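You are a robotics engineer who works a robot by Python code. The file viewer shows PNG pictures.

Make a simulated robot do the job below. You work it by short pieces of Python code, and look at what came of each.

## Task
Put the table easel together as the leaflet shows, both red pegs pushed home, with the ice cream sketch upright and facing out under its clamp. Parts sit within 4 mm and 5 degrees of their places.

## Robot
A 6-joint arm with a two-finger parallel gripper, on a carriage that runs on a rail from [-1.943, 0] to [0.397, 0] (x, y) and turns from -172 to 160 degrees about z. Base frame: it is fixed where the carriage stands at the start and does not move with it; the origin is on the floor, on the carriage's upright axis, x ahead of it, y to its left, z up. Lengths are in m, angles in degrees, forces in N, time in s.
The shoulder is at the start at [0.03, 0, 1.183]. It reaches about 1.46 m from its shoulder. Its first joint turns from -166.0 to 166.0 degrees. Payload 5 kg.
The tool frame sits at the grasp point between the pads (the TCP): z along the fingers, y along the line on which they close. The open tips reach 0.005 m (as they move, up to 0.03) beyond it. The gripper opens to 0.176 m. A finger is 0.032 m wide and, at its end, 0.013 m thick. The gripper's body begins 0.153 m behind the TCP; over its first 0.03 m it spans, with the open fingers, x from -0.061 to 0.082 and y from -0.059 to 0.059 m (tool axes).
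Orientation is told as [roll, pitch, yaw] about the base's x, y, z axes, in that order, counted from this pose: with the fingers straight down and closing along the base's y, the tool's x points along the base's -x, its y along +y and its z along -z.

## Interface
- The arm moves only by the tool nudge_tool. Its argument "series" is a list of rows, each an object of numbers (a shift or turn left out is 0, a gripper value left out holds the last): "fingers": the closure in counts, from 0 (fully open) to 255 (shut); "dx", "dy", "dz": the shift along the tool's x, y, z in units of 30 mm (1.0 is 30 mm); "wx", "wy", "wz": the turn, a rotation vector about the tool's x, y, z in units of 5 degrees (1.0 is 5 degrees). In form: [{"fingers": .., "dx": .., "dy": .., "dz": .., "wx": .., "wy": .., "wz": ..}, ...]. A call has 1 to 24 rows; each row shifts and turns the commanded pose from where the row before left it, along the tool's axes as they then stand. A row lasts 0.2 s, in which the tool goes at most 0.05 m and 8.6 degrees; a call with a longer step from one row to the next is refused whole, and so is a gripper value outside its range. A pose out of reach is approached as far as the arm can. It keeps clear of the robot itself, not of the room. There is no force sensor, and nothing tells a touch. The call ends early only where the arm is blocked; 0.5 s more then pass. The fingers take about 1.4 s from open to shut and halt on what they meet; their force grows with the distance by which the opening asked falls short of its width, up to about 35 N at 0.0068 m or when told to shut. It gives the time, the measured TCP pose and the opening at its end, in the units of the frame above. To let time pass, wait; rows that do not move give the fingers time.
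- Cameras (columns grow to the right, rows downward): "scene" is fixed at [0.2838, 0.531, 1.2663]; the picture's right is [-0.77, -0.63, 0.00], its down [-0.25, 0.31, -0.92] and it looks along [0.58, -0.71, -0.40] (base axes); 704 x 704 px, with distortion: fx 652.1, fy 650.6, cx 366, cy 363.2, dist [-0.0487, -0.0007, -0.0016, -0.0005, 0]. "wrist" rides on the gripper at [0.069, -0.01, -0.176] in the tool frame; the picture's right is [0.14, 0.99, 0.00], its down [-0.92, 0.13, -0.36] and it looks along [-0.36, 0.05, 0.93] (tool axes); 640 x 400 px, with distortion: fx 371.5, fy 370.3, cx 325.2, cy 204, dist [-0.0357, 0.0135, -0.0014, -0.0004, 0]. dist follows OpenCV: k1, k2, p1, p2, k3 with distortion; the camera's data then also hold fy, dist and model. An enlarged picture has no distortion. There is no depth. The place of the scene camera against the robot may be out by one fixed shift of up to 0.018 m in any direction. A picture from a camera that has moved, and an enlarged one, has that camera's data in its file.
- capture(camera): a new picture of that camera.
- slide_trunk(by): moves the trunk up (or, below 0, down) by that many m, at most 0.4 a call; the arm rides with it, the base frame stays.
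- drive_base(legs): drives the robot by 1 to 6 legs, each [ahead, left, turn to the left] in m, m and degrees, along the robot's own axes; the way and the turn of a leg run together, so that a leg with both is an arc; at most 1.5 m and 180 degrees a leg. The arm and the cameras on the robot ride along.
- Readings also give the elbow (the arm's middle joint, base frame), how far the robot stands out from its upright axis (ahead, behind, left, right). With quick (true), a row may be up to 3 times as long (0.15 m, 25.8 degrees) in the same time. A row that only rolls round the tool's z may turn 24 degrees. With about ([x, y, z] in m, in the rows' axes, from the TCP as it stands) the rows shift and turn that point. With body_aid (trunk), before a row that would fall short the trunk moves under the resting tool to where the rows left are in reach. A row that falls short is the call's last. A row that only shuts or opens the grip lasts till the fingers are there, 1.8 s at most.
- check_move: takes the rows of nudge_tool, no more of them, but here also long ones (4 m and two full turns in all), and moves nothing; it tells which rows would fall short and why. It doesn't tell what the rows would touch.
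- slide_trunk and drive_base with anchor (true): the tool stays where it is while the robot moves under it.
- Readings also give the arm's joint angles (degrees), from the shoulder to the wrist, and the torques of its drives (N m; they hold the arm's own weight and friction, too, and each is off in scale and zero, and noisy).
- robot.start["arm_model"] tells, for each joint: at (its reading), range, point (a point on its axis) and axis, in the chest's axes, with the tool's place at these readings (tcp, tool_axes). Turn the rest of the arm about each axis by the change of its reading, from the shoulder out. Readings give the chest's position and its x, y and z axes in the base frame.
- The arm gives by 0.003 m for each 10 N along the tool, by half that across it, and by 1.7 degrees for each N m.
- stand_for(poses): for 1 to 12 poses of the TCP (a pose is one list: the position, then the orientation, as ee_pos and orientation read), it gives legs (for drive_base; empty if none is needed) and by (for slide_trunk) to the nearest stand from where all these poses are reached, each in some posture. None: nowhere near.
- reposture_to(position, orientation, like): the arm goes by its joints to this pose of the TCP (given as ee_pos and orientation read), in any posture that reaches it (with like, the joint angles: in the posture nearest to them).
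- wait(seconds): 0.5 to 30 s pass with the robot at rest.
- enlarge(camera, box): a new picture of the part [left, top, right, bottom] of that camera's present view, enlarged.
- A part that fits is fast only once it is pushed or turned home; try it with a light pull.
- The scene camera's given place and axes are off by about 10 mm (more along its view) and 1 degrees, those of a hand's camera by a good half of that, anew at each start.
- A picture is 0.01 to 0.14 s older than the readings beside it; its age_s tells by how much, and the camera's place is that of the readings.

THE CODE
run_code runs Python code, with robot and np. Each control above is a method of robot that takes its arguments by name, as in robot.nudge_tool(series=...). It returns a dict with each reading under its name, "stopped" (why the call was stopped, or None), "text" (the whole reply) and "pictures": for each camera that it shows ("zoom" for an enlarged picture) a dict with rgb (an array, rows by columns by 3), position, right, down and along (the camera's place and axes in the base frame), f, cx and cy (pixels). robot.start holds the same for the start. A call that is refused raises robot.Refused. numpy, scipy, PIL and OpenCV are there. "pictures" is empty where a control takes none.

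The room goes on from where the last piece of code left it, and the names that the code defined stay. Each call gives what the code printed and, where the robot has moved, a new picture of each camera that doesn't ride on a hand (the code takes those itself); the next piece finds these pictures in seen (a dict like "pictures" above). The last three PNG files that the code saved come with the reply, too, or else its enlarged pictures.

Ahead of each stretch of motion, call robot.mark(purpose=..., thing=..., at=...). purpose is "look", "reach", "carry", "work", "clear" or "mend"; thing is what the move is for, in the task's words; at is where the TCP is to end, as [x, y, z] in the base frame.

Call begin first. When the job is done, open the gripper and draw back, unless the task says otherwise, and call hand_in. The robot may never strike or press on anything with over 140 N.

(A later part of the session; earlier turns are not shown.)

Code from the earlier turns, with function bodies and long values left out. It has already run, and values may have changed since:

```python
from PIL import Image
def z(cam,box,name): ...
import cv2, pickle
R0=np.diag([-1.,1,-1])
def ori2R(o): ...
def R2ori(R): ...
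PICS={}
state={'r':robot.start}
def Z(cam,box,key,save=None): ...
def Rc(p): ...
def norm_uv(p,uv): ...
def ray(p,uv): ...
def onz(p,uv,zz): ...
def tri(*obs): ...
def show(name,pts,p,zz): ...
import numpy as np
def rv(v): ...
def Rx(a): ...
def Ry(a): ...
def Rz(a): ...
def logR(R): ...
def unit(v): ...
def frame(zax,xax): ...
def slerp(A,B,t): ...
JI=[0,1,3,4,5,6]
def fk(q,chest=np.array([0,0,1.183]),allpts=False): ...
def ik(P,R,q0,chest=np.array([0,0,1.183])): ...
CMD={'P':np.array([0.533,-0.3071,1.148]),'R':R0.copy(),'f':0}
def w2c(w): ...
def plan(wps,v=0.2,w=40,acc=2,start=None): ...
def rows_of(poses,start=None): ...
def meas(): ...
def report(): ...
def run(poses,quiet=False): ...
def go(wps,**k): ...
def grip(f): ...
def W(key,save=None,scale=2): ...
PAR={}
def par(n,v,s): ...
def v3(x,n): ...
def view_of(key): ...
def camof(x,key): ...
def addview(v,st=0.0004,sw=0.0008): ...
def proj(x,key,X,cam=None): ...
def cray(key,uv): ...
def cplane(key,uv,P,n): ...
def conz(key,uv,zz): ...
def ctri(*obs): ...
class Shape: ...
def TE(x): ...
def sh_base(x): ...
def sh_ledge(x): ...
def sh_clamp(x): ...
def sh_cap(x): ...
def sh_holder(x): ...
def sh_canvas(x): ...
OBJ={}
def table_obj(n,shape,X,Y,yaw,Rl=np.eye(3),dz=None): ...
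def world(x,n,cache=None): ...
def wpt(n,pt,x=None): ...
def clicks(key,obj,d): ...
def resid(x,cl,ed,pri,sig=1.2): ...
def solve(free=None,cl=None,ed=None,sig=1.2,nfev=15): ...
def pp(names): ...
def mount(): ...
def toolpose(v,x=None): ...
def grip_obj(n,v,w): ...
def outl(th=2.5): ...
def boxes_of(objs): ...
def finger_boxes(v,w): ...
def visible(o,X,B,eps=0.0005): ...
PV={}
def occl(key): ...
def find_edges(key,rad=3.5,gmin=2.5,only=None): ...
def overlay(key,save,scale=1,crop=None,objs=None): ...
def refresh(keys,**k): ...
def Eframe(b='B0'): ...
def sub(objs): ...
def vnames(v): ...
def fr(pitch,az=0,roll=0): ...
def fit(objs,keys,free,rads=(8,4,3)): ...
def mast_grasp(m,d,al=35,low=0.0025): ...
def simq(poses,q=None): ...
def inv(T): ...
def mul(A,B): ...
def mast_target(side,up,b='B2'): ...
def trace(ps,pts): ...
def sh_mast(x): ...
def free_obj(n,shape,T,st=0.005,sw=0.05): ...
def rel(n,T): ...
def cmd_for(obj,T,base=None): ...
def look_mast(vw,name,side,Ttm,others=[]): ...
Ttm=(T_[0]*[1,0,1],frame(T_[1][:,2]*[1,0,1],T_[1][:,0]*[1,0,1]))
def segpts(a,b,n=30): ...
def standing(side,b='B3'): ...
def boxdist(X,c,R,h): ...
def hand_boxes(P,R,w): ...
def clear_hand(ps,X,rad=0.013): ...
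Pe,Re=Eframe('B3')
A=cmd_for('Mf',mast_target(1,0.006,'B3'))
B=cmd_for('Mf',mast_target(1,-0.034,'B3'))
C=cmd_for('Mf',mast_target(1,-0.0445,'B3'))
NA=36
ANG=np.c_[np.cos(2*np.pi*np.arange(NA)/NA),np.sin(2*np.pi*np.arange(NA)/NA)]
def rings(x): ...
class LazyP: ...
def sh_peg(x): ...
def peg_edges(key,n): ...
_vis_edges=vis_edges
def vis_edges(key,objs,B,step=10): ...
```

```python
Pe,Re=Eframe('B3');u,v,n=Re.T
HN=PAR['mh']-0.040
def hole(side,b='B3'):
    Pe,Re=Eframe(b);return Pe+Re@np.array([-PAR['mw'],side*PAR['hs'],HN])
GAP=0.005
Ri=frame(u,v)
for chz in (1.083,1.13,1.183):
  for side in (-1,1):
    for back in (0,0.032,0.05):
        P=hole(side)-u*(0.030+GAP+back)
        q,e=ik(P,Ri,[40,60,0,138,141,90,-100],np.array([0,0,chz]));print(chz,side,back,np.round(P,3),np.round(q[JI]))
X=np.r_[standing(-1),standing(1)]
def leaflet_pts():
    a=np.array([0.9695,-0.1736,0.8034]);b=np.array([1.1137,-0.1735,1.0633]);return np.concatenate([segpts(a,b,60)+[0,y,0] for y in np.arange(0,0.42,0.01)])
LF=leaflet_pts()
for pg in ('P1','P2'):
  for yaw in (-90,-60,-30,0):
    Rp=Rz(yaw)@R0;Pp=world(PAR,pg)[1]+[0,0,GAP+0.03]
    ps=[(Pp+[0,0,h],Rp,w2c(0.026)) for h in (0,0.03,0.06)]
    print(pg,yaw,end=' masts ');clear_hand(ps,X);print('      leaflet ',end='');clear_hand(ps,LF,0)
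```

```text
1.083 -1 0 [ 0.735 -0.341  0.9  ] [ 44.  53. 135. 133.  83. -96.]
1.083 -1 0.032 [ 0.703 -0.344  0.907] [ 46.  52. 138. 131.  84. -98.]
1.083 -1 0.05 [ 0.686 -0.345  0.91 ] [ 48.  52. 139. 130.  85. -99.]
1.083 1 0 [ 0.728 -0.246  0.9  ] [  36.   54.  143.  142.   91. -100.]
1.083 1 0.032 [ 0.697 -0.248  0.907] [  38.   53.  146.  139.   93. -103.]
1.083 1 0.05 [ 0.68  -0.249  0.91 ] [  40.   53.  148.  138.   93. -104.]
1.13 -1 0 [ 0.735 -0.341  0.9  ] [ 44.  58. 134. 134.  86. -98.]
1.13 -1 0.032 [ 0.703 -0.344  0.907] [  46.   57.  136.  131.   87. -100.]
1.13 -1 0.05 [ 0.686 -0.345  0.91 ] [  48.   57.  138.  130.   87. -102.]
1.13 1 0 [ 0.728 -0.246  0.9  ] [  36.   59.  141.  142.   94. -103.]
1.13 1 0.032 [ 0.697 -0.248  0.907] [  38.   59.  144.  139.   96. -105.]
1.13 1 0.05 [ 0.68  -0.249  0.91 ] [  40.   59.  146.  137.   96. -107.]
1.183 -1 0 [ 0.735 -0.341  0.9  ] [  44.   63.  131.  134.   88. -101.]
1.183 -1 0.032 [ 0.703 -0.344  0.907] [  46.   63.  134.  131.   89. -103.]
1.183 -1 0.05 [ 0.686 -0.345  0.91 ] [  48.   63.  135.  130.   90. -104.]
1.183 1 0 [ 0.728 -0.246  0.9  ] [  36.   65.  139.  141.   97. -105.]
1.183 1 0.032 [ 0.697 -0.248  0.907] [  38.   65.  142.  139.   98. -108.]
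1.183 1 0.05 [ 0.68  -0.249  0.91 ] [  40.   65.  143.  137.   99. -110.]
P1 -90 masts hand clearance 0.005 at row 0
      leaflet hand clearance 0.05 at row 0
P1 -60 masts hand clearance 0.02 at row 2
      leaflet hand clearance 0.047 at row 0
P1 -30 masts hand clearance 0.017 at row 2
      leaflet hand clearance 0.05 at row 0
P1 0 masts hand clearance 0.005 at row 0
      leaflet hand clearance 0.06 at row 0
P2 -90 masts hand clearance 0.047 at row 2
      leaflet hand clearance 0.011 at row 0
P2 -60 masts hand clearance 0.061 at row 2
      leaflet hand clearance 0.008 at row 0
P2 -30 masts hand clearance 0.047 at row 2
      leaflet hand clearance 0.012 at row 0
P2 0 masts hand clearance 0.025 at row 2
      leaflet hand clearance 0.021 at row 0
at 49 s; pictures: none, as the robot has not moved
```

```python
def peg_grasp(pg,tilt,yaw=-90,gap=0.006):
    R=Rz(yaw)@Ry(0)@R0@Ry(-tilt)
    return world(PAR,pg)[1]+[0,0,gap]-R[:,2]*0.030,R
Pp,Rp=peg_grasp('P1',12);print(Pp,Rp)
def arm_clear(Q,X):
    ch=np.array([0,0,state['r']['chest position'][2]]);d=[]
    for q in Q:
        P,R,pts=fk(q,ch,True);S=segpts(pts[3],pts[4],20);d.append(np.linalg.norm(S[:,None]-X,axis=2).min()-0.075-0.013)
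    print('forearm clearance',round(min(d),3),'at row',int(np.argmin(d)))
Pc=CMD['P']+n*0.0035
st=(Pc,CMD['R'],w2c(0.032))
Rmid=frame([0.22,0.22,-0.95],[-0.75,0.65,0])
ps=plan([dict(P=Pc-CMD['R'][:,2]*0.055,r=0.025,v=0.12),dict(P=[0.76,-0.13,0.975],R=Rmid,r=0.06,f=w2c(0.028)),dict(P=Pp-Rp[:,2]*0.075+[0,0.015,0],R=Rp,r=0.03),dict(P=Pp-Rp[:,2]*0.04,v=0.1)],v=0.2,w=38,start=st)
Q=simq(ps);print(np.round(Q[::2,JI]));trace(ps,[np.array([0,0,0.03])]);d=clear_hand(ps[2:],X);print(np.round(d,3));arm_clear(Q,X)
ps_=[(Pp,Rp,w2c(0.028))];clear_hand(ps_,X);arm_clear(simq(ps_,Q[-1]),X)
```

```text
[ 0.898  -0.1705  0.8573] [[-0.      1.      0.    ]
 [ 0.9781  0.     -0.2079]
 [-0.2079  0.     -0.9781]]
20 rows; end q [  6.  46.   0.  87. -16.  47.  95.] min [   5.   25.    0.   87.  -16.   15. -160.] max [ 28.  46.   0. 133. 132.  49.  95.] max step [ 2.  3.  0.  5. 24.  6. 31.]
[[  28.   30.  132.  132.   29. -160.]
 [  28.   26.  133.  126.   26. -152.]
 [  24.   25.  128.  101.   16. -110.]
 [  20.   25.  123.   55.   17.  -50.]
 [  18.   27.  117.   33.   24.  -13.]
 [  15.   30.  111.   20.   29.   16.]
 [  11.   33.  105.    7.   32.   44.]
 [   8.   37.   98.   -7.   38.   71.]
 [   5.   42.   89.  -15.   47.   91.]
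 [   6.   45.   87.  -16.   48.   95.]]
0 [ 0.748 -0.244  0.947] [ 0.769 -0.243  0.925]
3 [ 0.724 -0.226  0.981] [ 0.742 -0.225  0.957]
6 [ 0.74  -0.182  0.978] [ 0.753 -0.18   0.951]
9 [ 0.767 -0.146  0.972] [ 0.776 -0.142  0.943]
12 [ 0.815 -0.134  0.957] [ 0.821 -0.133  0.928]
15 [ 0.871 -0.138  0.94 ] [ 0.873 -0.142  0.91 ]
18 [ 0.898 -0.159  0.902] [ 0.898 -0.165  0.872]
19 [ 0.898 -0.162  0.896] [ 0.898 -0.168  0.867]
hand clearance 0.017 at row 2
[0.021 0.019 0.017 0.018 0.026 0.037 0.043 0.046 0.037 0.031 0.028 0.031 0.041 0.055 0.067 0.067 0.062 0.059]
forearm clearance 0.09 at row 19
hand clearance 0.056 at row 0
1 rows; end q [  7.  48.   0.  88. -17.  44.  96.] min [  7.  48.   0.  88. -17.  44.  96.] max [  7.  48.   0.  88. -17.  44.  96.] max step 
forearm clearance 0.07 at row 0
at 49 s; pictures: none, as the robot has not moved
```

```python
robot.mark(purpose='clear',thing='second mast',at=(Pc-CMD['R'][:,2]*0.055).tolist())
r=run([(Pc,CMD['R'],255),(Pc,CMD['R'],w2c(0.032)),(Pc,CMD['R'],w2c(0.032))],quiet=True)
ps=plan([dict(P=Pc-CMD['R'][:,2]*0.06,r=0.025,v=0.12),dict(P=[0.755,-0.12,0.975],R=Rmid,r=0.06,f=w2c(0.03)),dict(P=Pp-Rp[:,2]*0.075+[0,0.015,0],R=Rp,r=0.03),dict(P=Pp-Rp[:,2]*0.04,v=0.1)],v=0.18,w=33)
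print(len(ps));clear_hand(ps[3:],X)
robot.mark(purpose='reach',thing='first red peg',at=Pp.tolist())
r=run(ps)
W('w19','a.png');addview('w19')
Z('scene',[270,320,388,438],'s19_p','b.png');
```

```text
22
hand clearance 0.022 at row 2
t 54.8 ee [ 0.8992 -0.1629  0.8982] ori [0.1, -11.9, -90.2] grip 0.0297 stopped None
  meas-cmd mm [ 1.2 -0.7  1.7] deg [ 0.1  -0.1  -0.18] q [6.3, 45.6, 0.0, 86.5, -16.0, 47.7, 94.6] tau [3.68, -93.39, 0.04, -15.38, 0.41, -0.6, 0.65] chest [0.0009, -0.0002, 1.0841]
at 55 s; pictures: scene, a.png, b.png
```

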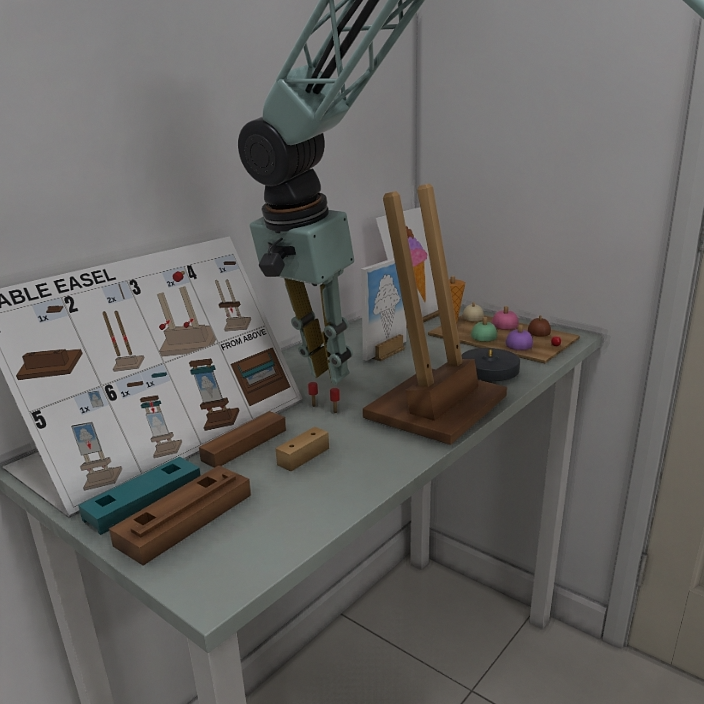

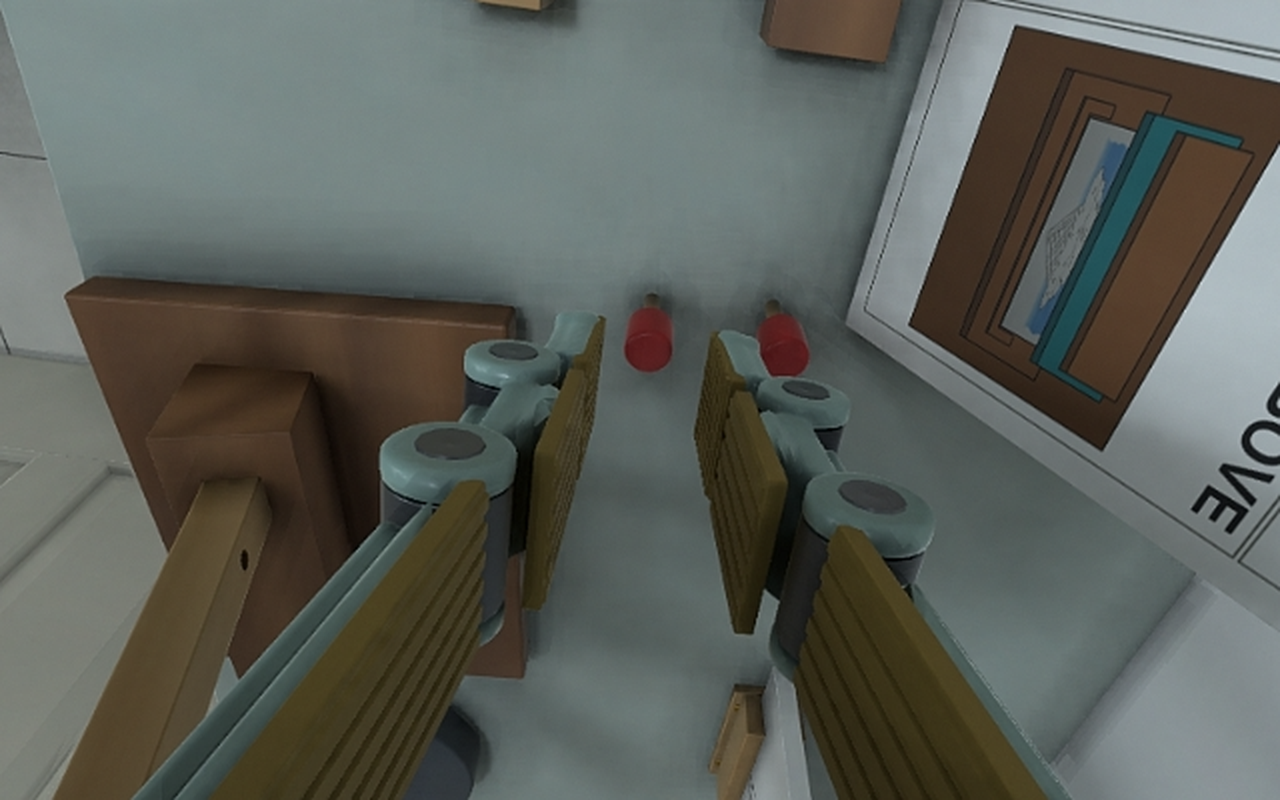

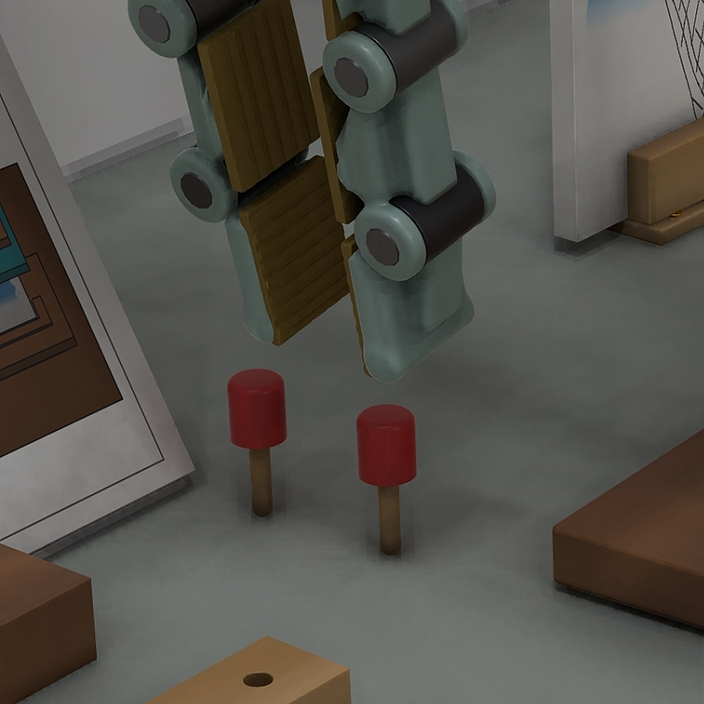

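```python
def see_peg(vw,pg,w,extra=[]):
    Z('wrist',[270,130,410,217],vw+'_p');PV[vw+'_p']=([pg],[],(vw,w))
    fit([pg]+extra,[vw+'_p']+[k for k in PV if view_of(k)==vw and k!=vw+'_p'],vnames(vw),rads=(10,5,3))
    Tt=toolpose(vw,PAR);T_=mul(inv(Tt),world(PAR,pg)[1:]);print('peg in tool',T_[0],T_[1][:,2],'tool-cmd',np.round(1000*(Tt[0]-CMD['P']),2));return Tt
Z('wrist',[20,130,280,292],'w19_b');PV['w19_b']=(['B3'],['MA','Mg'],('w19',0.03))
Tt=see_peg('w19','P1',0.03,['B3']);overlay('w19_p','b.png',2)
err=Tt[0]+Tt[1][:,2]*0.03-(CMD['P']+CMD['R'][:,2]*0.03);print(err)
r=go([dict(P=Pp-err*[1,0.5,0.7])],v=0.06)
W('w20','a.png');addview('w20')
Z('wrist',[20,130,280,292],'w20_b');PV['w20_b']=(['B3'],['MA','Mg'],('w20',0.03))
Tt=see_peg('w20','P1',0.03,['B3']);overlay('w20_p','b.png',2)
Z('scene',[270,320,388,438],'s20_p','c.png');
```

```text
rms 1.0
w19t0=0.6±0.2  w19t1=-0.3±0.1  w19t2=-0.9±0.1  w19w0=-0.2±0.6  w19w1=0.0±0.6  w19w2=-1.0±0.3
peg in tool [ 0.002  -0.0007  0.0767] [-0.2064  0.0009 -0.9785] tool-cmd [ 0.66 -0.64  0.96]
[ 0.0007 -0.0006  0.001 ]
t 56.4 ee [ 0.8969 -0.1708  0.8578] ori [0.1, -11.9, -90.2] grip 0.0297 stopped None
  meas-cmd mm [-0.4 -0.6  1.1] deg [ 0.1  -0.1  -0.18] q [6.8, 47.8, 0.0, 87.7, -17.0, 44.4, 95.5] tau [3.34, -95.34, 1.26, -14.95, 0.15, -0.77, 0.76] chest [0.0009, -0.0003, 1.0841]
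rms 0.94
w20t0=1.2±0.1  w20t1=1.3±0.1  w20t2=0.3±0.1  w20w0=-0.3±0.6  w20w1=-0.8±0.5  w20w2=-0.2±0.3
peg in tool [0.0011 0.0013 0.0351] [-0.206   0.0008 -0.9786] tool-cmd [-0.64 -0.42 -0.1 ]
at 56 s; pictures: scene, a.png, b.png, c.png
```

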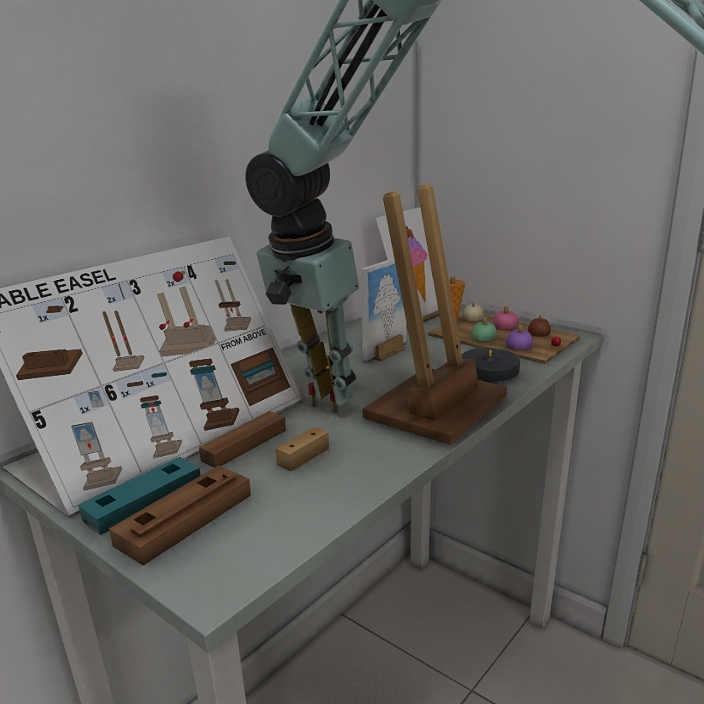

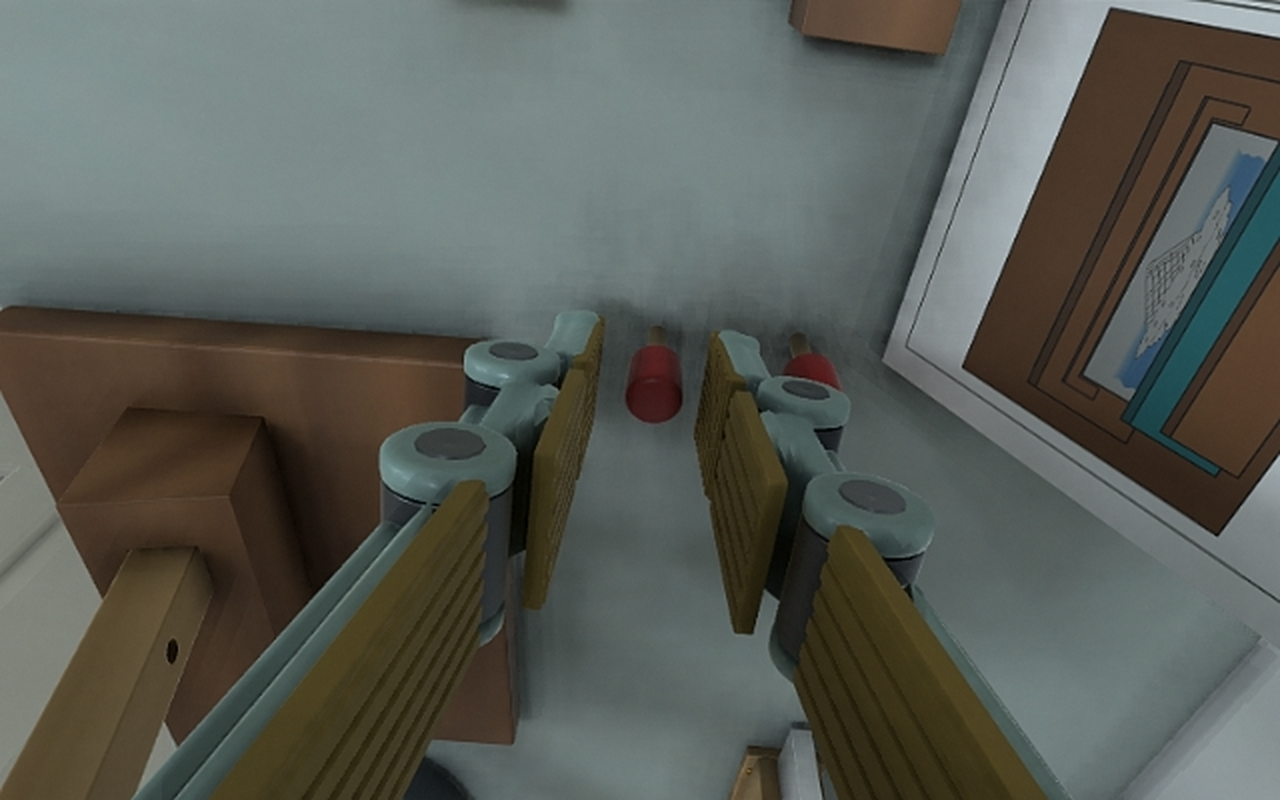

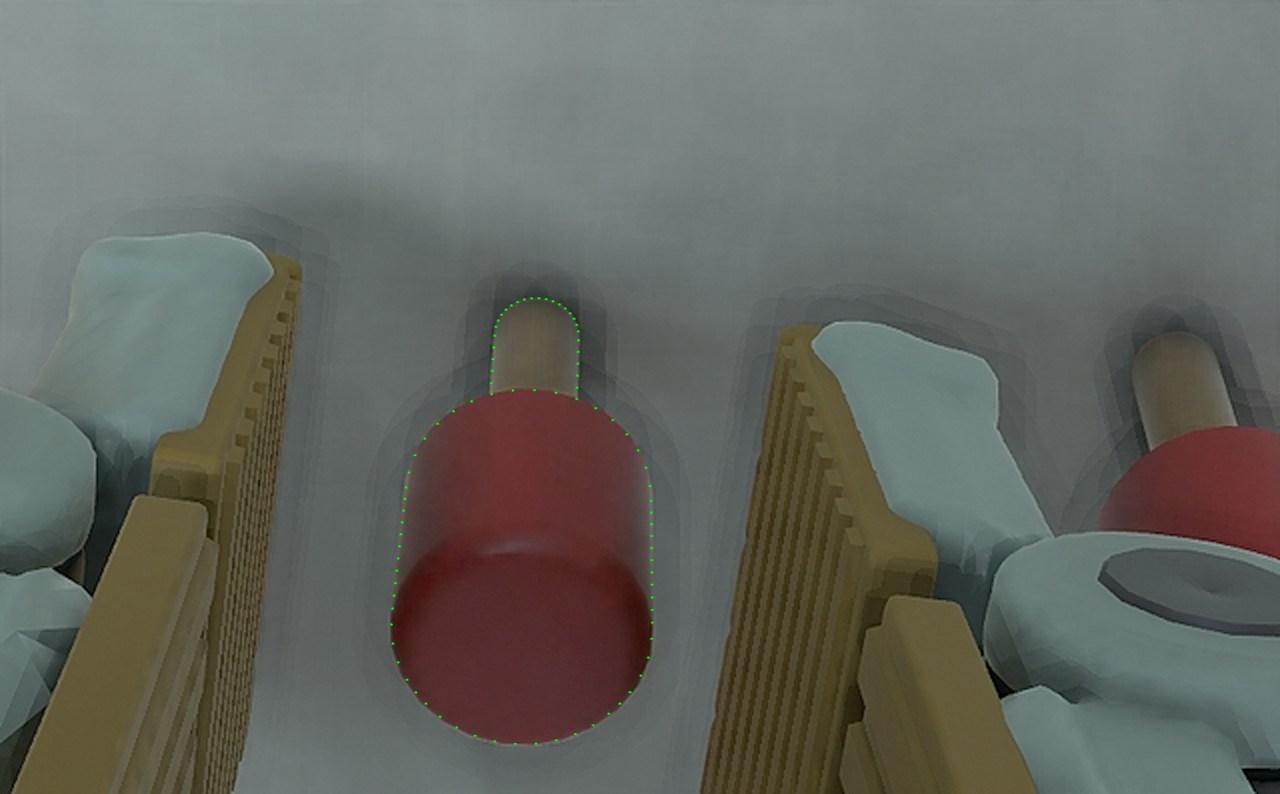

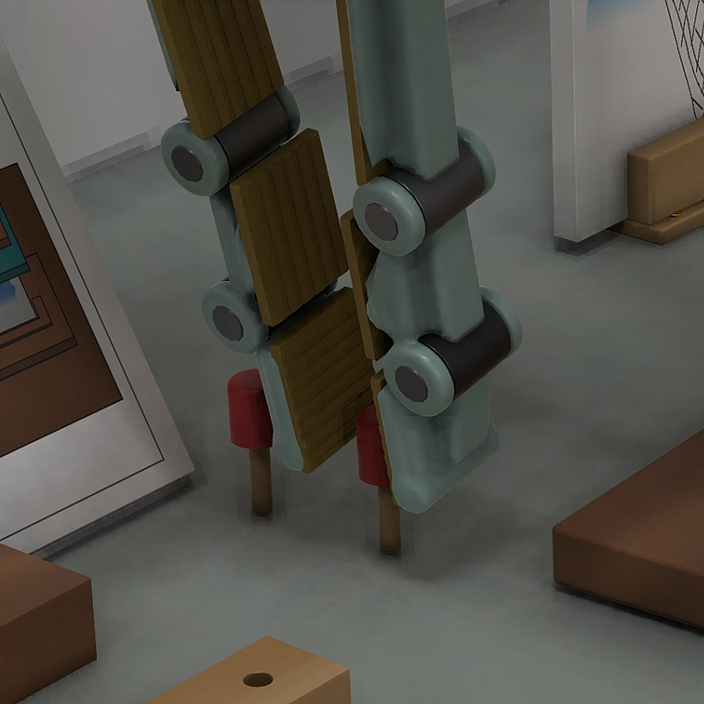

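```python
P1_=CMD['P']+CMD['R'][:,1]*0.001
r=run([(P1_,CMD['R'],w2c(0.022)),(P1_,CMD['R'],w2c(0.022)),(P1_,CMD['R'],w2c(0.022)),(P1_,CMD['R'],255)])
robot.mark(purpose='carry',thing='first red peg',at=(hole(-1)-u*0.035).tolist())
r=robot.slide_trunk(by=0.08);state['r']=r;CMD['P']=CMD['P']+[0,0,0.08];report()
W('w21');addview('w21')
Ttp=mul(inv(Tt),world(PAR,'P1')[1:]);Ttp=(Ttp[0]*[1,0,1],frame(Ttp[1][:,2]*[1,0,1],[1,0,0]))
free_obj('Pa',sh_peg,mul(toolpose('w21'),Ttp),st=0.002)
Z('wrist',[270,130,410,217],'w21_p');Z('scene',[270,270,388,388],'s21_p')
PV['w21_p']=(['Pa'],[],('w21',0.016));PV['s21_p']=(['Pa'],[],('w21',0.016))
fit(['Pa'],['w21_p','s21_p'],vnames('Pa')[:5]+vnames('w21'),rads=(10,5,3))
T_=mul(inv(toolpose('w21',PAR)),world(PAR,'Pa')[1:]);print(T_[0],T_[1][:,2],'expected',Ttp[0],Ttp[1][:,2])
overlay('w21_p','a.png',2);overlay('s21_p','b.png',2)
```

```text
t 57.5 ee [ 0.8973 -0.1694  0.8579] ori [0.1, -11.9, -90.2] grip 0.0157 stopped None
  meas-cmd mm [-1.   0.8  1.2] deg [ 0.1  -0.1  -0.18] q [6.7, 47.8, 0.0, 87.5, -17.0, 44.5, 95.5] tau [2.61, -95.63, -0.85, -14.4, 0.39, -0.58, 0.77] chest [0.0009, -0.0003, 1.0841]
t 59.1 ee [ 0.8979 -0.1703  0.9376] ori [0.1, -11.9, -90.2] grip 0.0157 stopped None
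  meas-cmd mm [-0.4 -0.1  0.9] deg [ 0.1  -0.1  -0.18] q [6.7, 47.8, 0.0, 87.5, -17.0, 44.7, 95.5] tau [4.42, -93.5, 1.22, -13.77, 0.14, -0.85, 1.01] chest [0.0001, -0.0003, 1.1621]
rms 0.94
Pat0=0.4±0.3  Pat1=0.3±0.3  Pat2=-1.1±0.2  Paw0=-10.4±1.1  Paw1=5.7±1.6  w21t0=-0.4±0.3  w21t1=0.2±0.3  w21t2=-1.1±0.2  w21w0=0.7±0.7  w21w1=-0.2±0.7  w21w2=-0.0±0.8
[0.0011 0.0001 0.035 ] [-0.1997 -0.0107 -0.9798] expected [0.0011 0.     0.0351] [-0.206   0.     -0.9786]
at 59 s; pictures: scene, a.png, b.png
```

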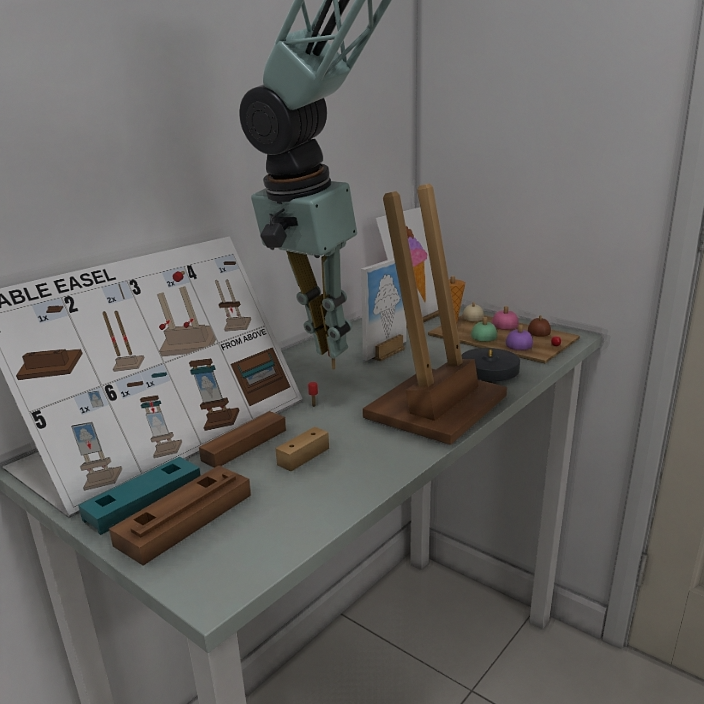

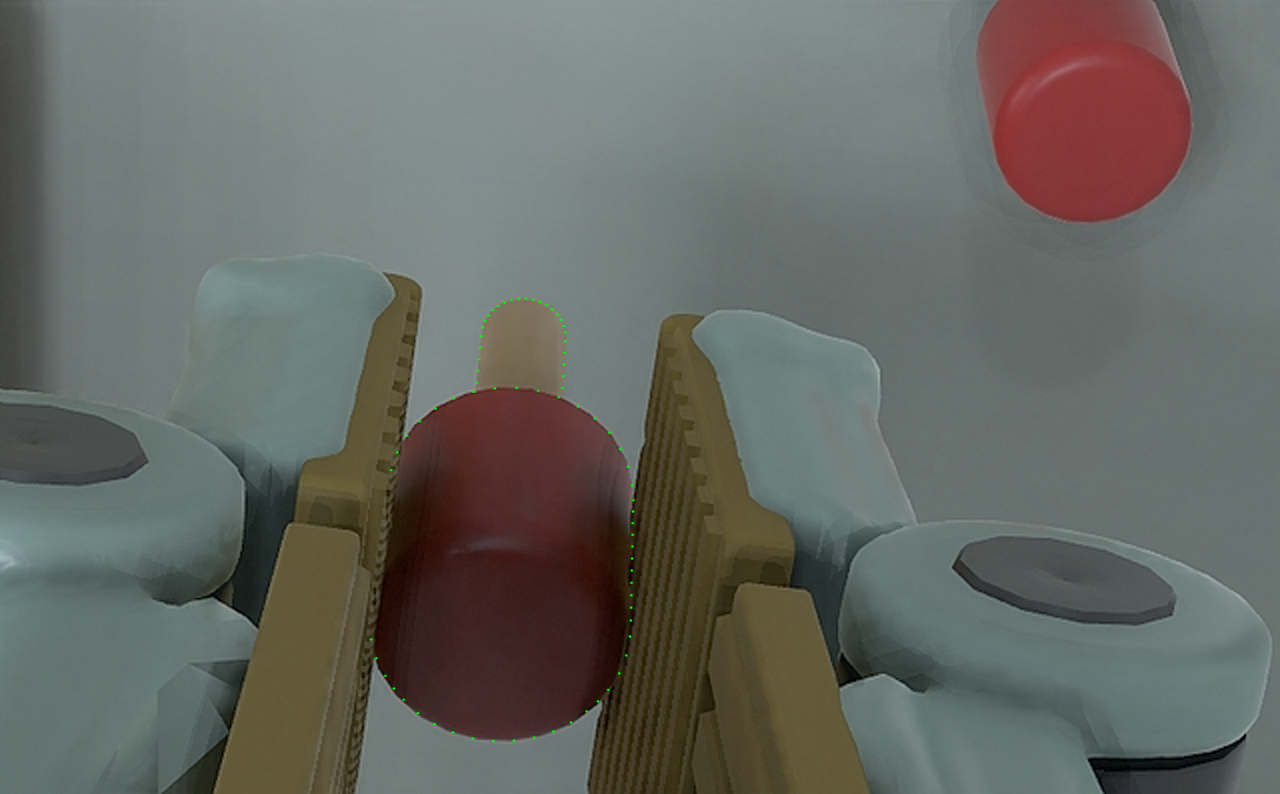

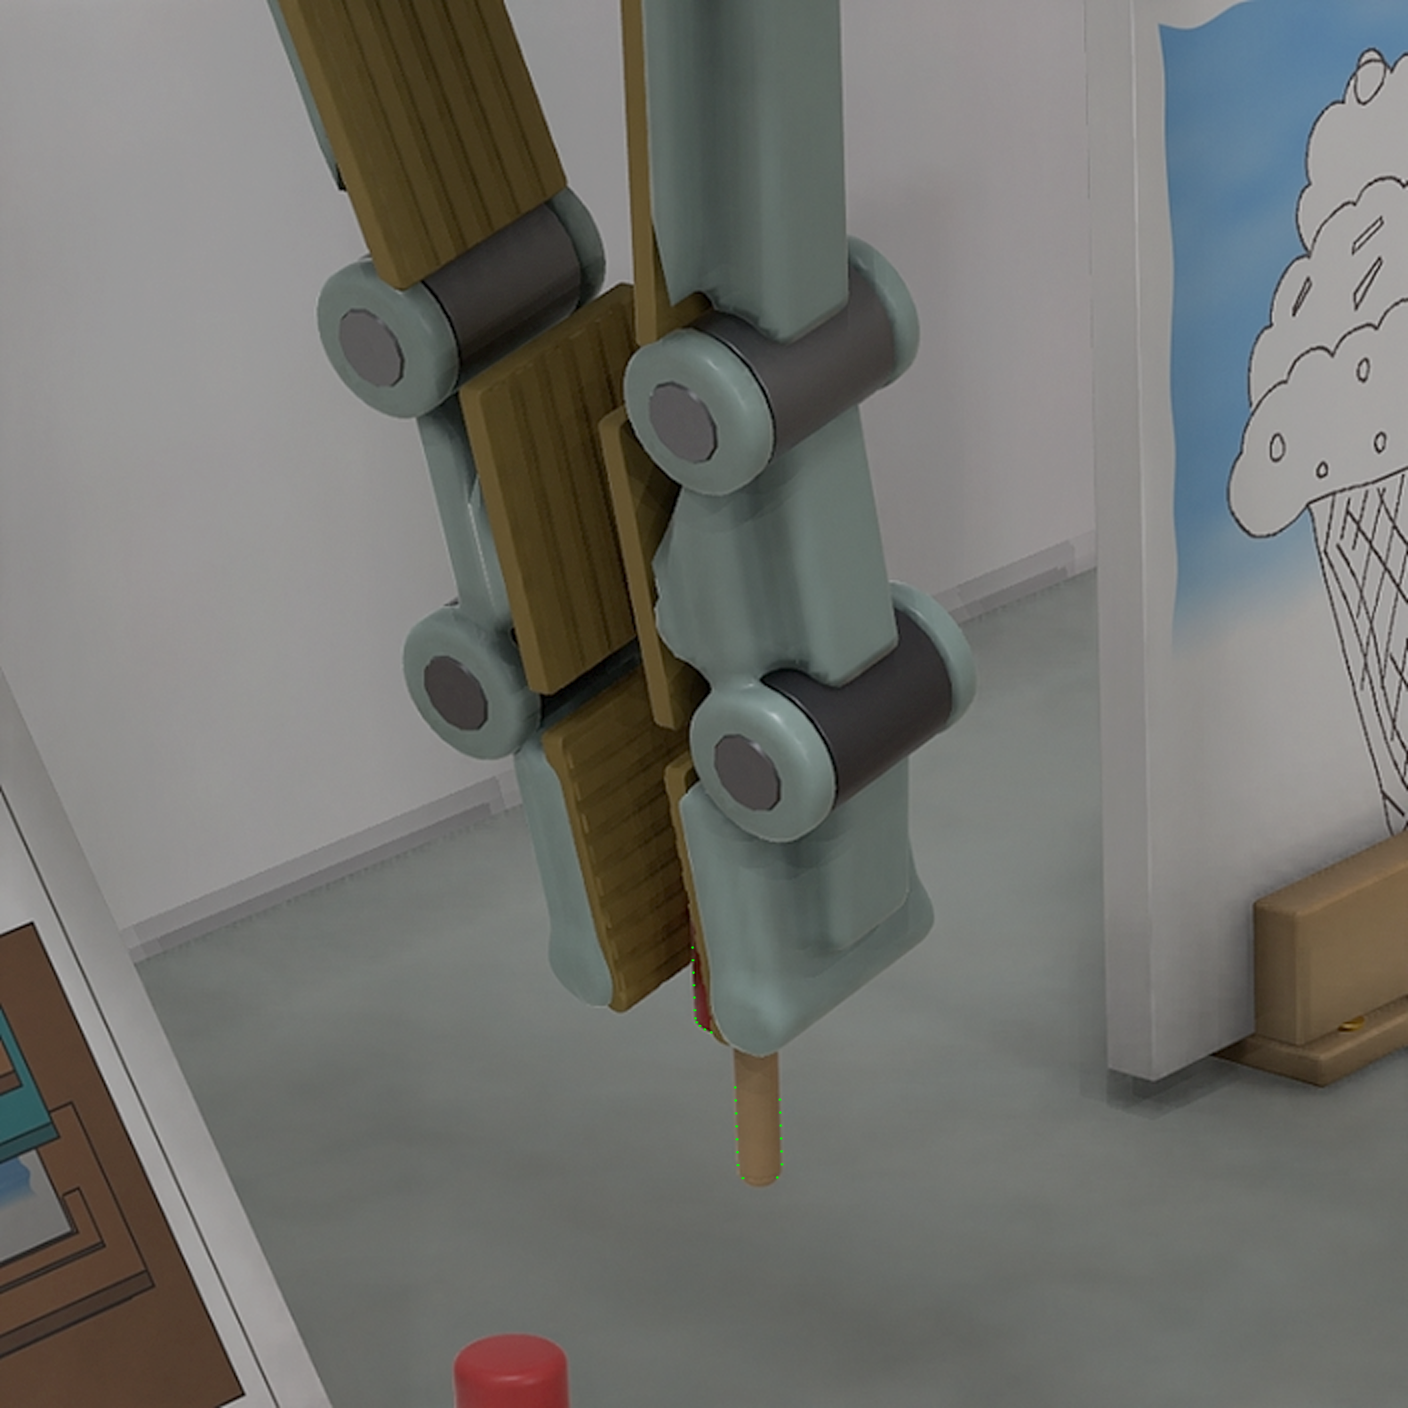

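```python
def peg_target(side,out,mast=None,b='B3'):
    Pe,Re=Eframe(b);H=hole(side,b) if mast is None else wpt(mast,'o')
    return (H-Re[:,0]*out,frame(-Re[:,0],Re[:,1]))
Th=mul(peg_target(-1,0.024+0.010),inv(Ttp));print(Th[0],Th[1])
tip=Ttp[0]-Ttp[1][:,2]*0.024
def fr2(pitch,az,xhint): 
    return frame(Rz(az)@np.array([np.cos(np.radians(pitch)),0,-np.sin(np.radians(pitch))]),xhint)
ps=plan([dict(P=[0.77,-0.135,0.96],R=fr2(66,22,[-0.1,1,0]),r=0.06),dict(P=[0.685,-0.21,0.945],R=fr2(40,12,[0,1,0]),r=0.05),dict(P=Th[0]-u*0.025,R=Th[1],r=0.025),dict(P=Th[0],v=0.08)],v=0.17,w=28)
Q=simq(ps);print(np.round(Q[::2,JI]));trace(ps,[tip]);d=clear_hand(ps,X);print(np.round(d,3));arm_clear(Q,X)
print('tip',np.round([np.linalg.norm(X-(P+R@tip),axis=1).min()-0.013 for P,R,f in ps],3))
print(ik(*mul(peg_target(-1,-0.005),inv(Ttp)),Q[-1],np.array([0,0,1.162])))
```

```text
[ 0.7015 -0.3375  0.907 ] [[ 0.1369  0.2065  0.9688]
 [ 0.9897  0.0136 -0.1428]
 [-0.0426  0.9784 -0.2025]]
20 rows; end q [  40.   62.    0.  141.  149.   98. -104.] min [   7.   34.    0.   90.  -16.   13. -105.] max [ 41.  62.   0. 145. 149.  99.  94.] max step [ 3.  4.  0.  6. 38.  9. 40.]
[[   7.   47.   90.  -16.   42.   94.]
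 [   9.   42.  101.   -8.   29.   85.]
 [  13.   37.  112.   19.   17.   55.]
 [  18.   35.  123.   86.   14.  -17.]
 [  24.   35.  132.  125.   28.  -62.]
 [  30.   38.  140.  137.   45.  -81.]
 [  35.   44.  144.  142.   62.  -92.]
 [  39.   52.  145.  145.   79. -100.]
 [  41.   59.  144.  146.   94. -105.]
 [  40.   62.  141.  149.   98. -105.]]
0 [ 0.891 -0.168  0.938] [ 0.892 -0.173  0.879]
3 [ 0.832 -0.152  0.949] [ 0.844 -0.148  0.891]
6 [ 0.767 -0.15   0.956] [ 0.791 -0.137  0.903]
9 [ 0.713 -0.186  0.95 ] [ 0.75  -0.171  0.906]
12 [ 0.684 -0.241  0.937] [ 0.732 -0.229  0.905]
15 [ 0.679 -0.301  0.922] [ 0.735 -0.299  0.901]
18 [ 0.697 -0.338  0.908] [ 0.754 -0.34   0.896]
19 [ 0.702 -0.338  0.907] [ 0.759 -0.34   0.895]
hand clearance 0.018 at row 3
[0.043 0.033 0.02  0.018 0.023 0.032 0.049 0.055 0.05  0.044 0.042 0.043 0.048 0.051 0.055 0.061 0.06  0.049 0.039 0.034]
forearm clearance 0.078 at row 2
tip [0.126 0.119 0.111 0.105 0.103 0.099 0.094 0.086 0.075 0.063 0.051 0.039 0.03  0.029 0.038 0.047 0.034 0.021 0.011 0.006]
(array([  36.6254,   62.2139,    0.    ,  137.158 ,  152.257 ,   95.459 , -101.5661]), np.float64(6.372598058577674e-11))
at 59 s; pictures: none, as the robot has not moved
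```

```python
def peg_path(Th):
    return plan([dict(P=[0.80,-0.115,0.955],R=fr2(72,35,[-0.1,1,0]),r=0.05),dict(P=[0.705,-0.15,0.95],R=fr2(46,27,[-0.1,1,0]),r=0.05),dict(P=[0.68,-0.26,0.925],R=fr2(22,6,[0,1,0]),r=0.04),dict(P=Th[0]-u*0.02,R=Th[1],r=0.02),dict(P=Th[0],v=0.08)],v=0.16,w=27)
ps=peg_path(Th)
Q=simq(ps);print(np.round(Q[::2,JI]));d=clear_hand(ps,X);arm_clear(Q,X)
dt=[np.linalg.norm(X-(P+R@tip),axis=1).min()-0.013 for P,R,f in ps];print('tip',np.round(dt,3))
t=robot.check_move(series=rows_of(ps[:24]))['text'];print(t)
if min(d)>0.018 and min(dt[:-4])>0.02 and Q[:,3].max()<145.5 and 'every row' in t:
    r=run(ps)
    W('w22','a.png');addview('w22')
    Z('scene',[410,290,528,408],'s22_p','b.png');Z('wrist',[270,110,410,197],'w22_p','c.png')
```

```text
22 rows; end q [  40.   62.    0.  141.  149.   98. -104.] min [   7.   35.    0.   89.  -16.   19. -105.] max [ 41.  62.   0. 144. 149.  98.  94.] max step [ 3.  3.  0.  5. 24.  7. 27.]
[[   7.   47.   89.  -16.   43.   94.]
 [   9.   43.   98.   -5.   33.   82.]
 [  12.   39.  107.   17.   24.   58.]
 [  16.   36.  117.   57.   19.   13.]
 [  21.   35.  127.   99.   25.  -36.]
 [  27.   37.  134.  120.   38.  -65.]
 [  33.   41.  140.  130.   52.  -82.]
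 [  37.   47.  143.  135.   67.  -93.]
 [  40.   54.  144.  139.   82. -101.]
 [  41.   60.  143.  144.   94. -105.]
 [  40.   62.  141.  149.   98. -105.]]
hand clearance 0.023 at row 4
forearm clearance 0.075 at row 3
tip [0.128 0.124 0.121 0.122 0.124 0.125 0.124 0.121 0.116 0.108 0.099 0.086 0.07  0.052 0.036 0.026 0.027 0.042 0.035 0.022 0.011 0.006]
every row is in reach
t 64.3 ee [ 0.7015 -0.3377  0.9095] ori [78.3, -2.6, -98.0] grip 0.0157 stopped None
  meas-cmd mm [-0.  -0.2  2.5] deg [-0.16  0.03 -0.12] q [39.6, 61.8, 0.0, 140.8, 149.3, 97.6, -104.2] tau [3.04, -79.28, -0.79, 7.08, 0.05, 1.48, 0.72] chest [0.0001, -0.0003, 1.1623]
at 64 s; pictures: scene, a.png, b.png, c.png
```

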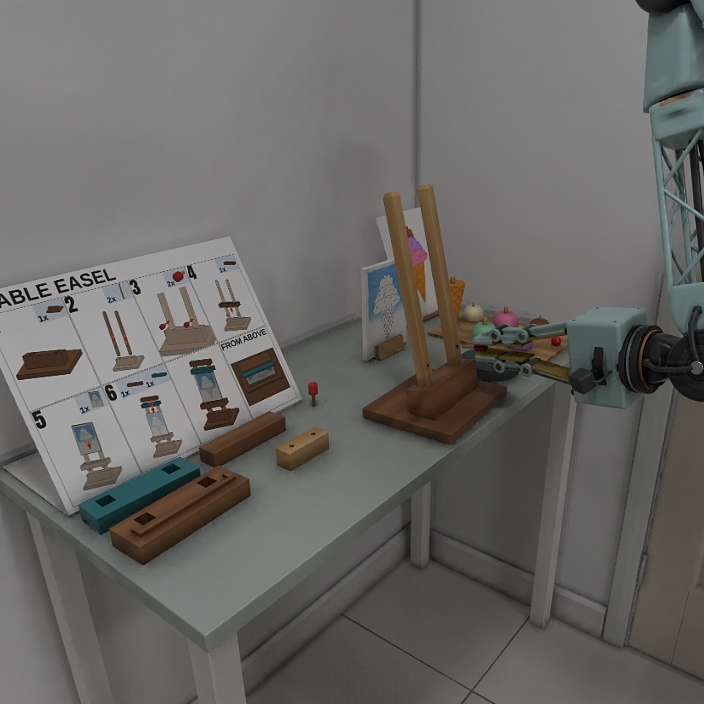

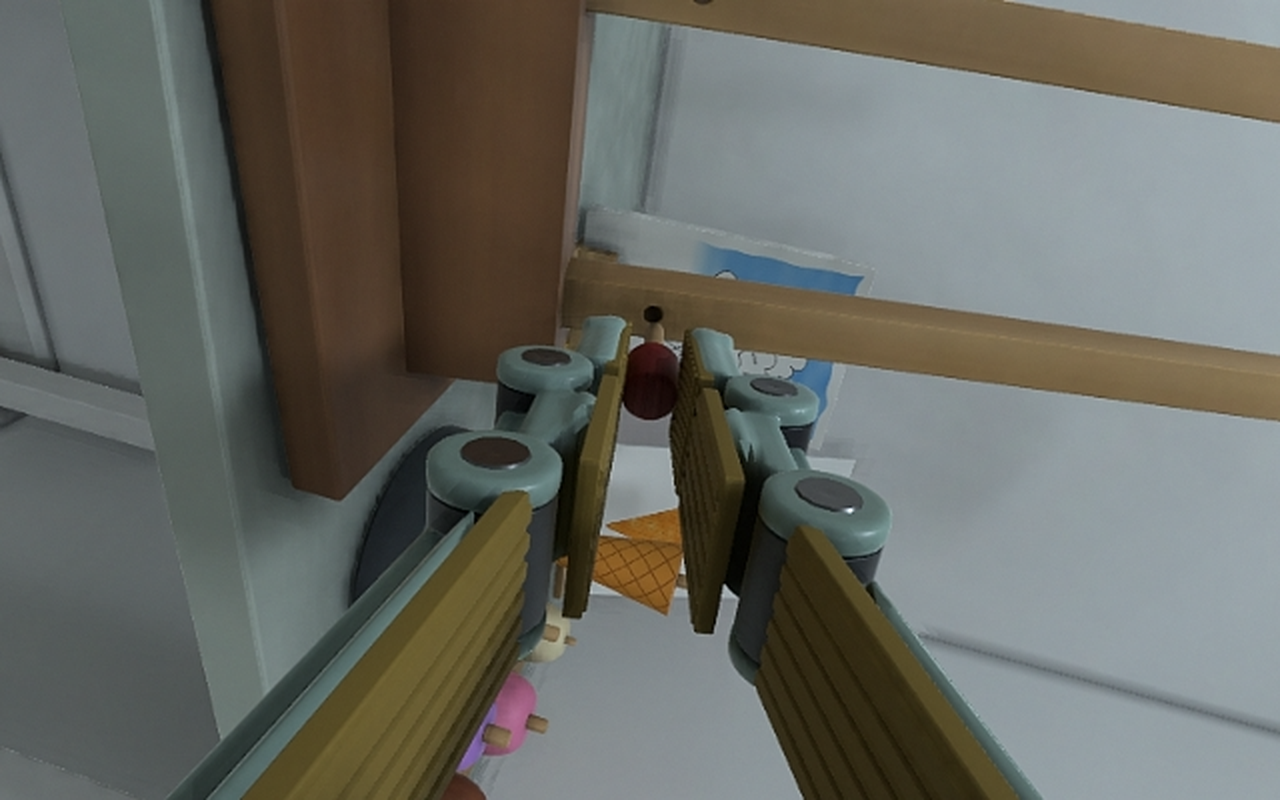

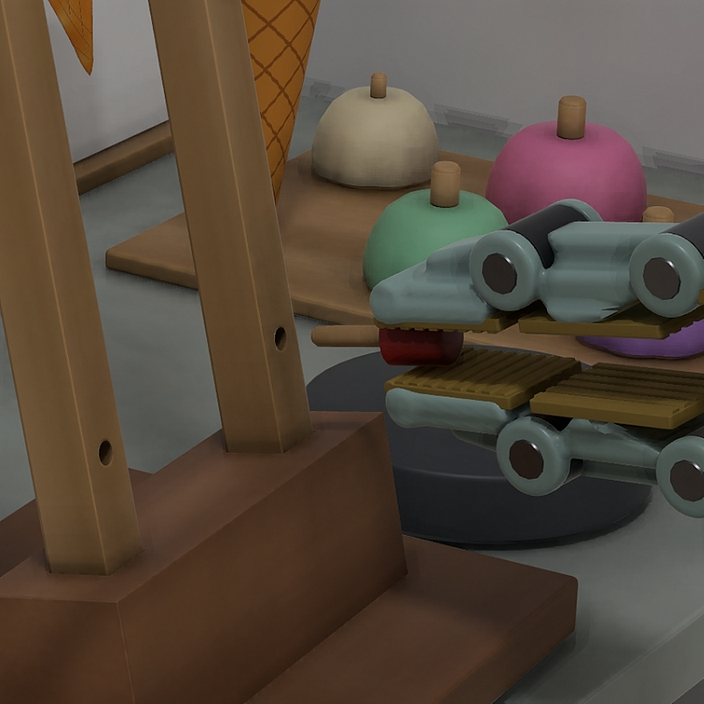

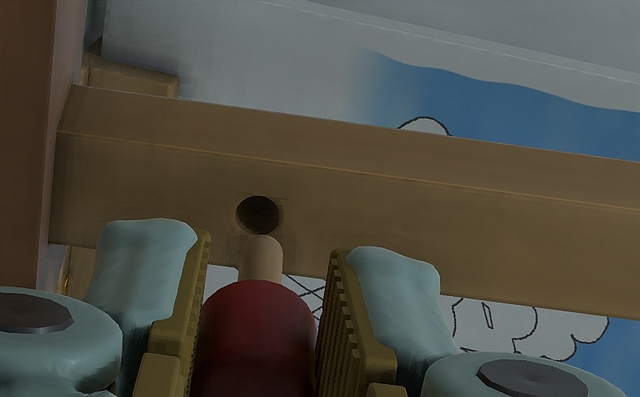

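```python
free_obj('MB',sh_mast,mast_target(1,-0.04,'B3'),st=0.002,sw=0.02);free_obj('MA',sh_mast,mast_target(-1,-0.04,'B3'),st=0.002,sw=0.02)
def look_peg(vw,name,side,Ttp,w=0.016,Tinit=None):
    sv='s'+vw[1:]
    if vw not in PICS: W(vw);addview(vw)
    Z('scene',[405,300,523,418],sv+'_p');Z('wrist',[270,125,410,212],vw+'_p');Z('wrist',[150,0,470,200],vw+'_b');Z('wrist',[400,0,640,220],vw+'_c')
    Z('scene',[360,175,480,295],sv+'_t');Z('scene',[350,320,520,460],sv+'_b')
    free_obj(name,sh_peg,mul(toolpose(vw),Ttp) if Tinit is None else Tinit,st=0.003)
    ks=[sv+'_p',vw+'_p',vw+'_b',vw+'_c',sv+'_t',sv+'_b'];ob=['B3','MA','MB',name]
    for k in ks: PV[k]=(ob,[],(vw,w))
    fit(ob,ks,vnames(vw)+vnames(name)[:5]+vnames('MA')+vnames('MB')+['B3x','B3y','B3a'],rads=(8,4,3))
    rel('MA',mast_target(-1,0,'B3'));rel('MB',mast_target(1,0,'B3'))
    m='MA' if side<0 else 'MB';Pm_,Rm_=world(PAR,m)[1:];Pq,Rq=world(PAR,name)[1:];H=wpt(m,'o')
    print('tip rel hole (u,v,n)',np.round(1000*Rm_.T@(Pq-Rq[:,2]*PAR['sl']-H),2),'head rel',np.round(1000*Rm_.T@(Pq-H),2),'axis deg (v,n)',np.round(np.degrees((Rm_.T@-Rq[:,2])[1:]),2))
    T_=mul(inv(toolpose(vw,PAR)),(Pq,Rq));print('in hand',T_[0],T_[1][:,2])
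    overlay(vw+'_p','a.png',2);overlay(sv+'_p','b.png',2)
look_peg('w22','Pb',-1,Ttp)
```

```text
rms 0.7
w22t0=-0.1±0.2  w22t1=0.6±0.2  w22t2=-2.4±0.2  w22w0=-0.3±0.7  w22w1=-0.3±0.7  w22w2=0.1±0.7  Pbt0=1.6±0.1  Pbt1=2.4±0.0  Pbt2=0.1±0.1  Pbw0=-3.4±1.0  Pbw1=1.9±1.4  MAt0=-1.0±0.1  MAt1=1.2±0.2  MAt2=0.2±0.0  MAw0=0.5±1.2  MAw1=14.5±0.9  MAw2=-12.8±2.5  MBt0=-0.7±0.1  MBt1=0.5±0.2  MBt2=0.0±0.0  MBw0=-0.9±0.9  MBw1=13.6±0.7  MBw2=-22.4±3.4  B3x=775.1±0.0  B3y=-290.6±0.1  B3a=66.4±0.6
MA offset mm (u,v,n) [ -0.96   1.14 -39.81] deg [ 0.04  0.83 -0.78]
MB offset mm (u,v,n) [ -0.58   0.46 -39.93] deg [-0.04  0.78 -1.33]
tip rel hole (u,v,n) [-11.4    0.48   1.23] head rel [-35.21   0.29   0.85] axis deg (v,n) [0.45 0.9 ]
in hand [0.0021 0.     0.0343] [-0.2045 -0.0035 -0.9789]
at 64 s; pictures: a.png, b.png
```

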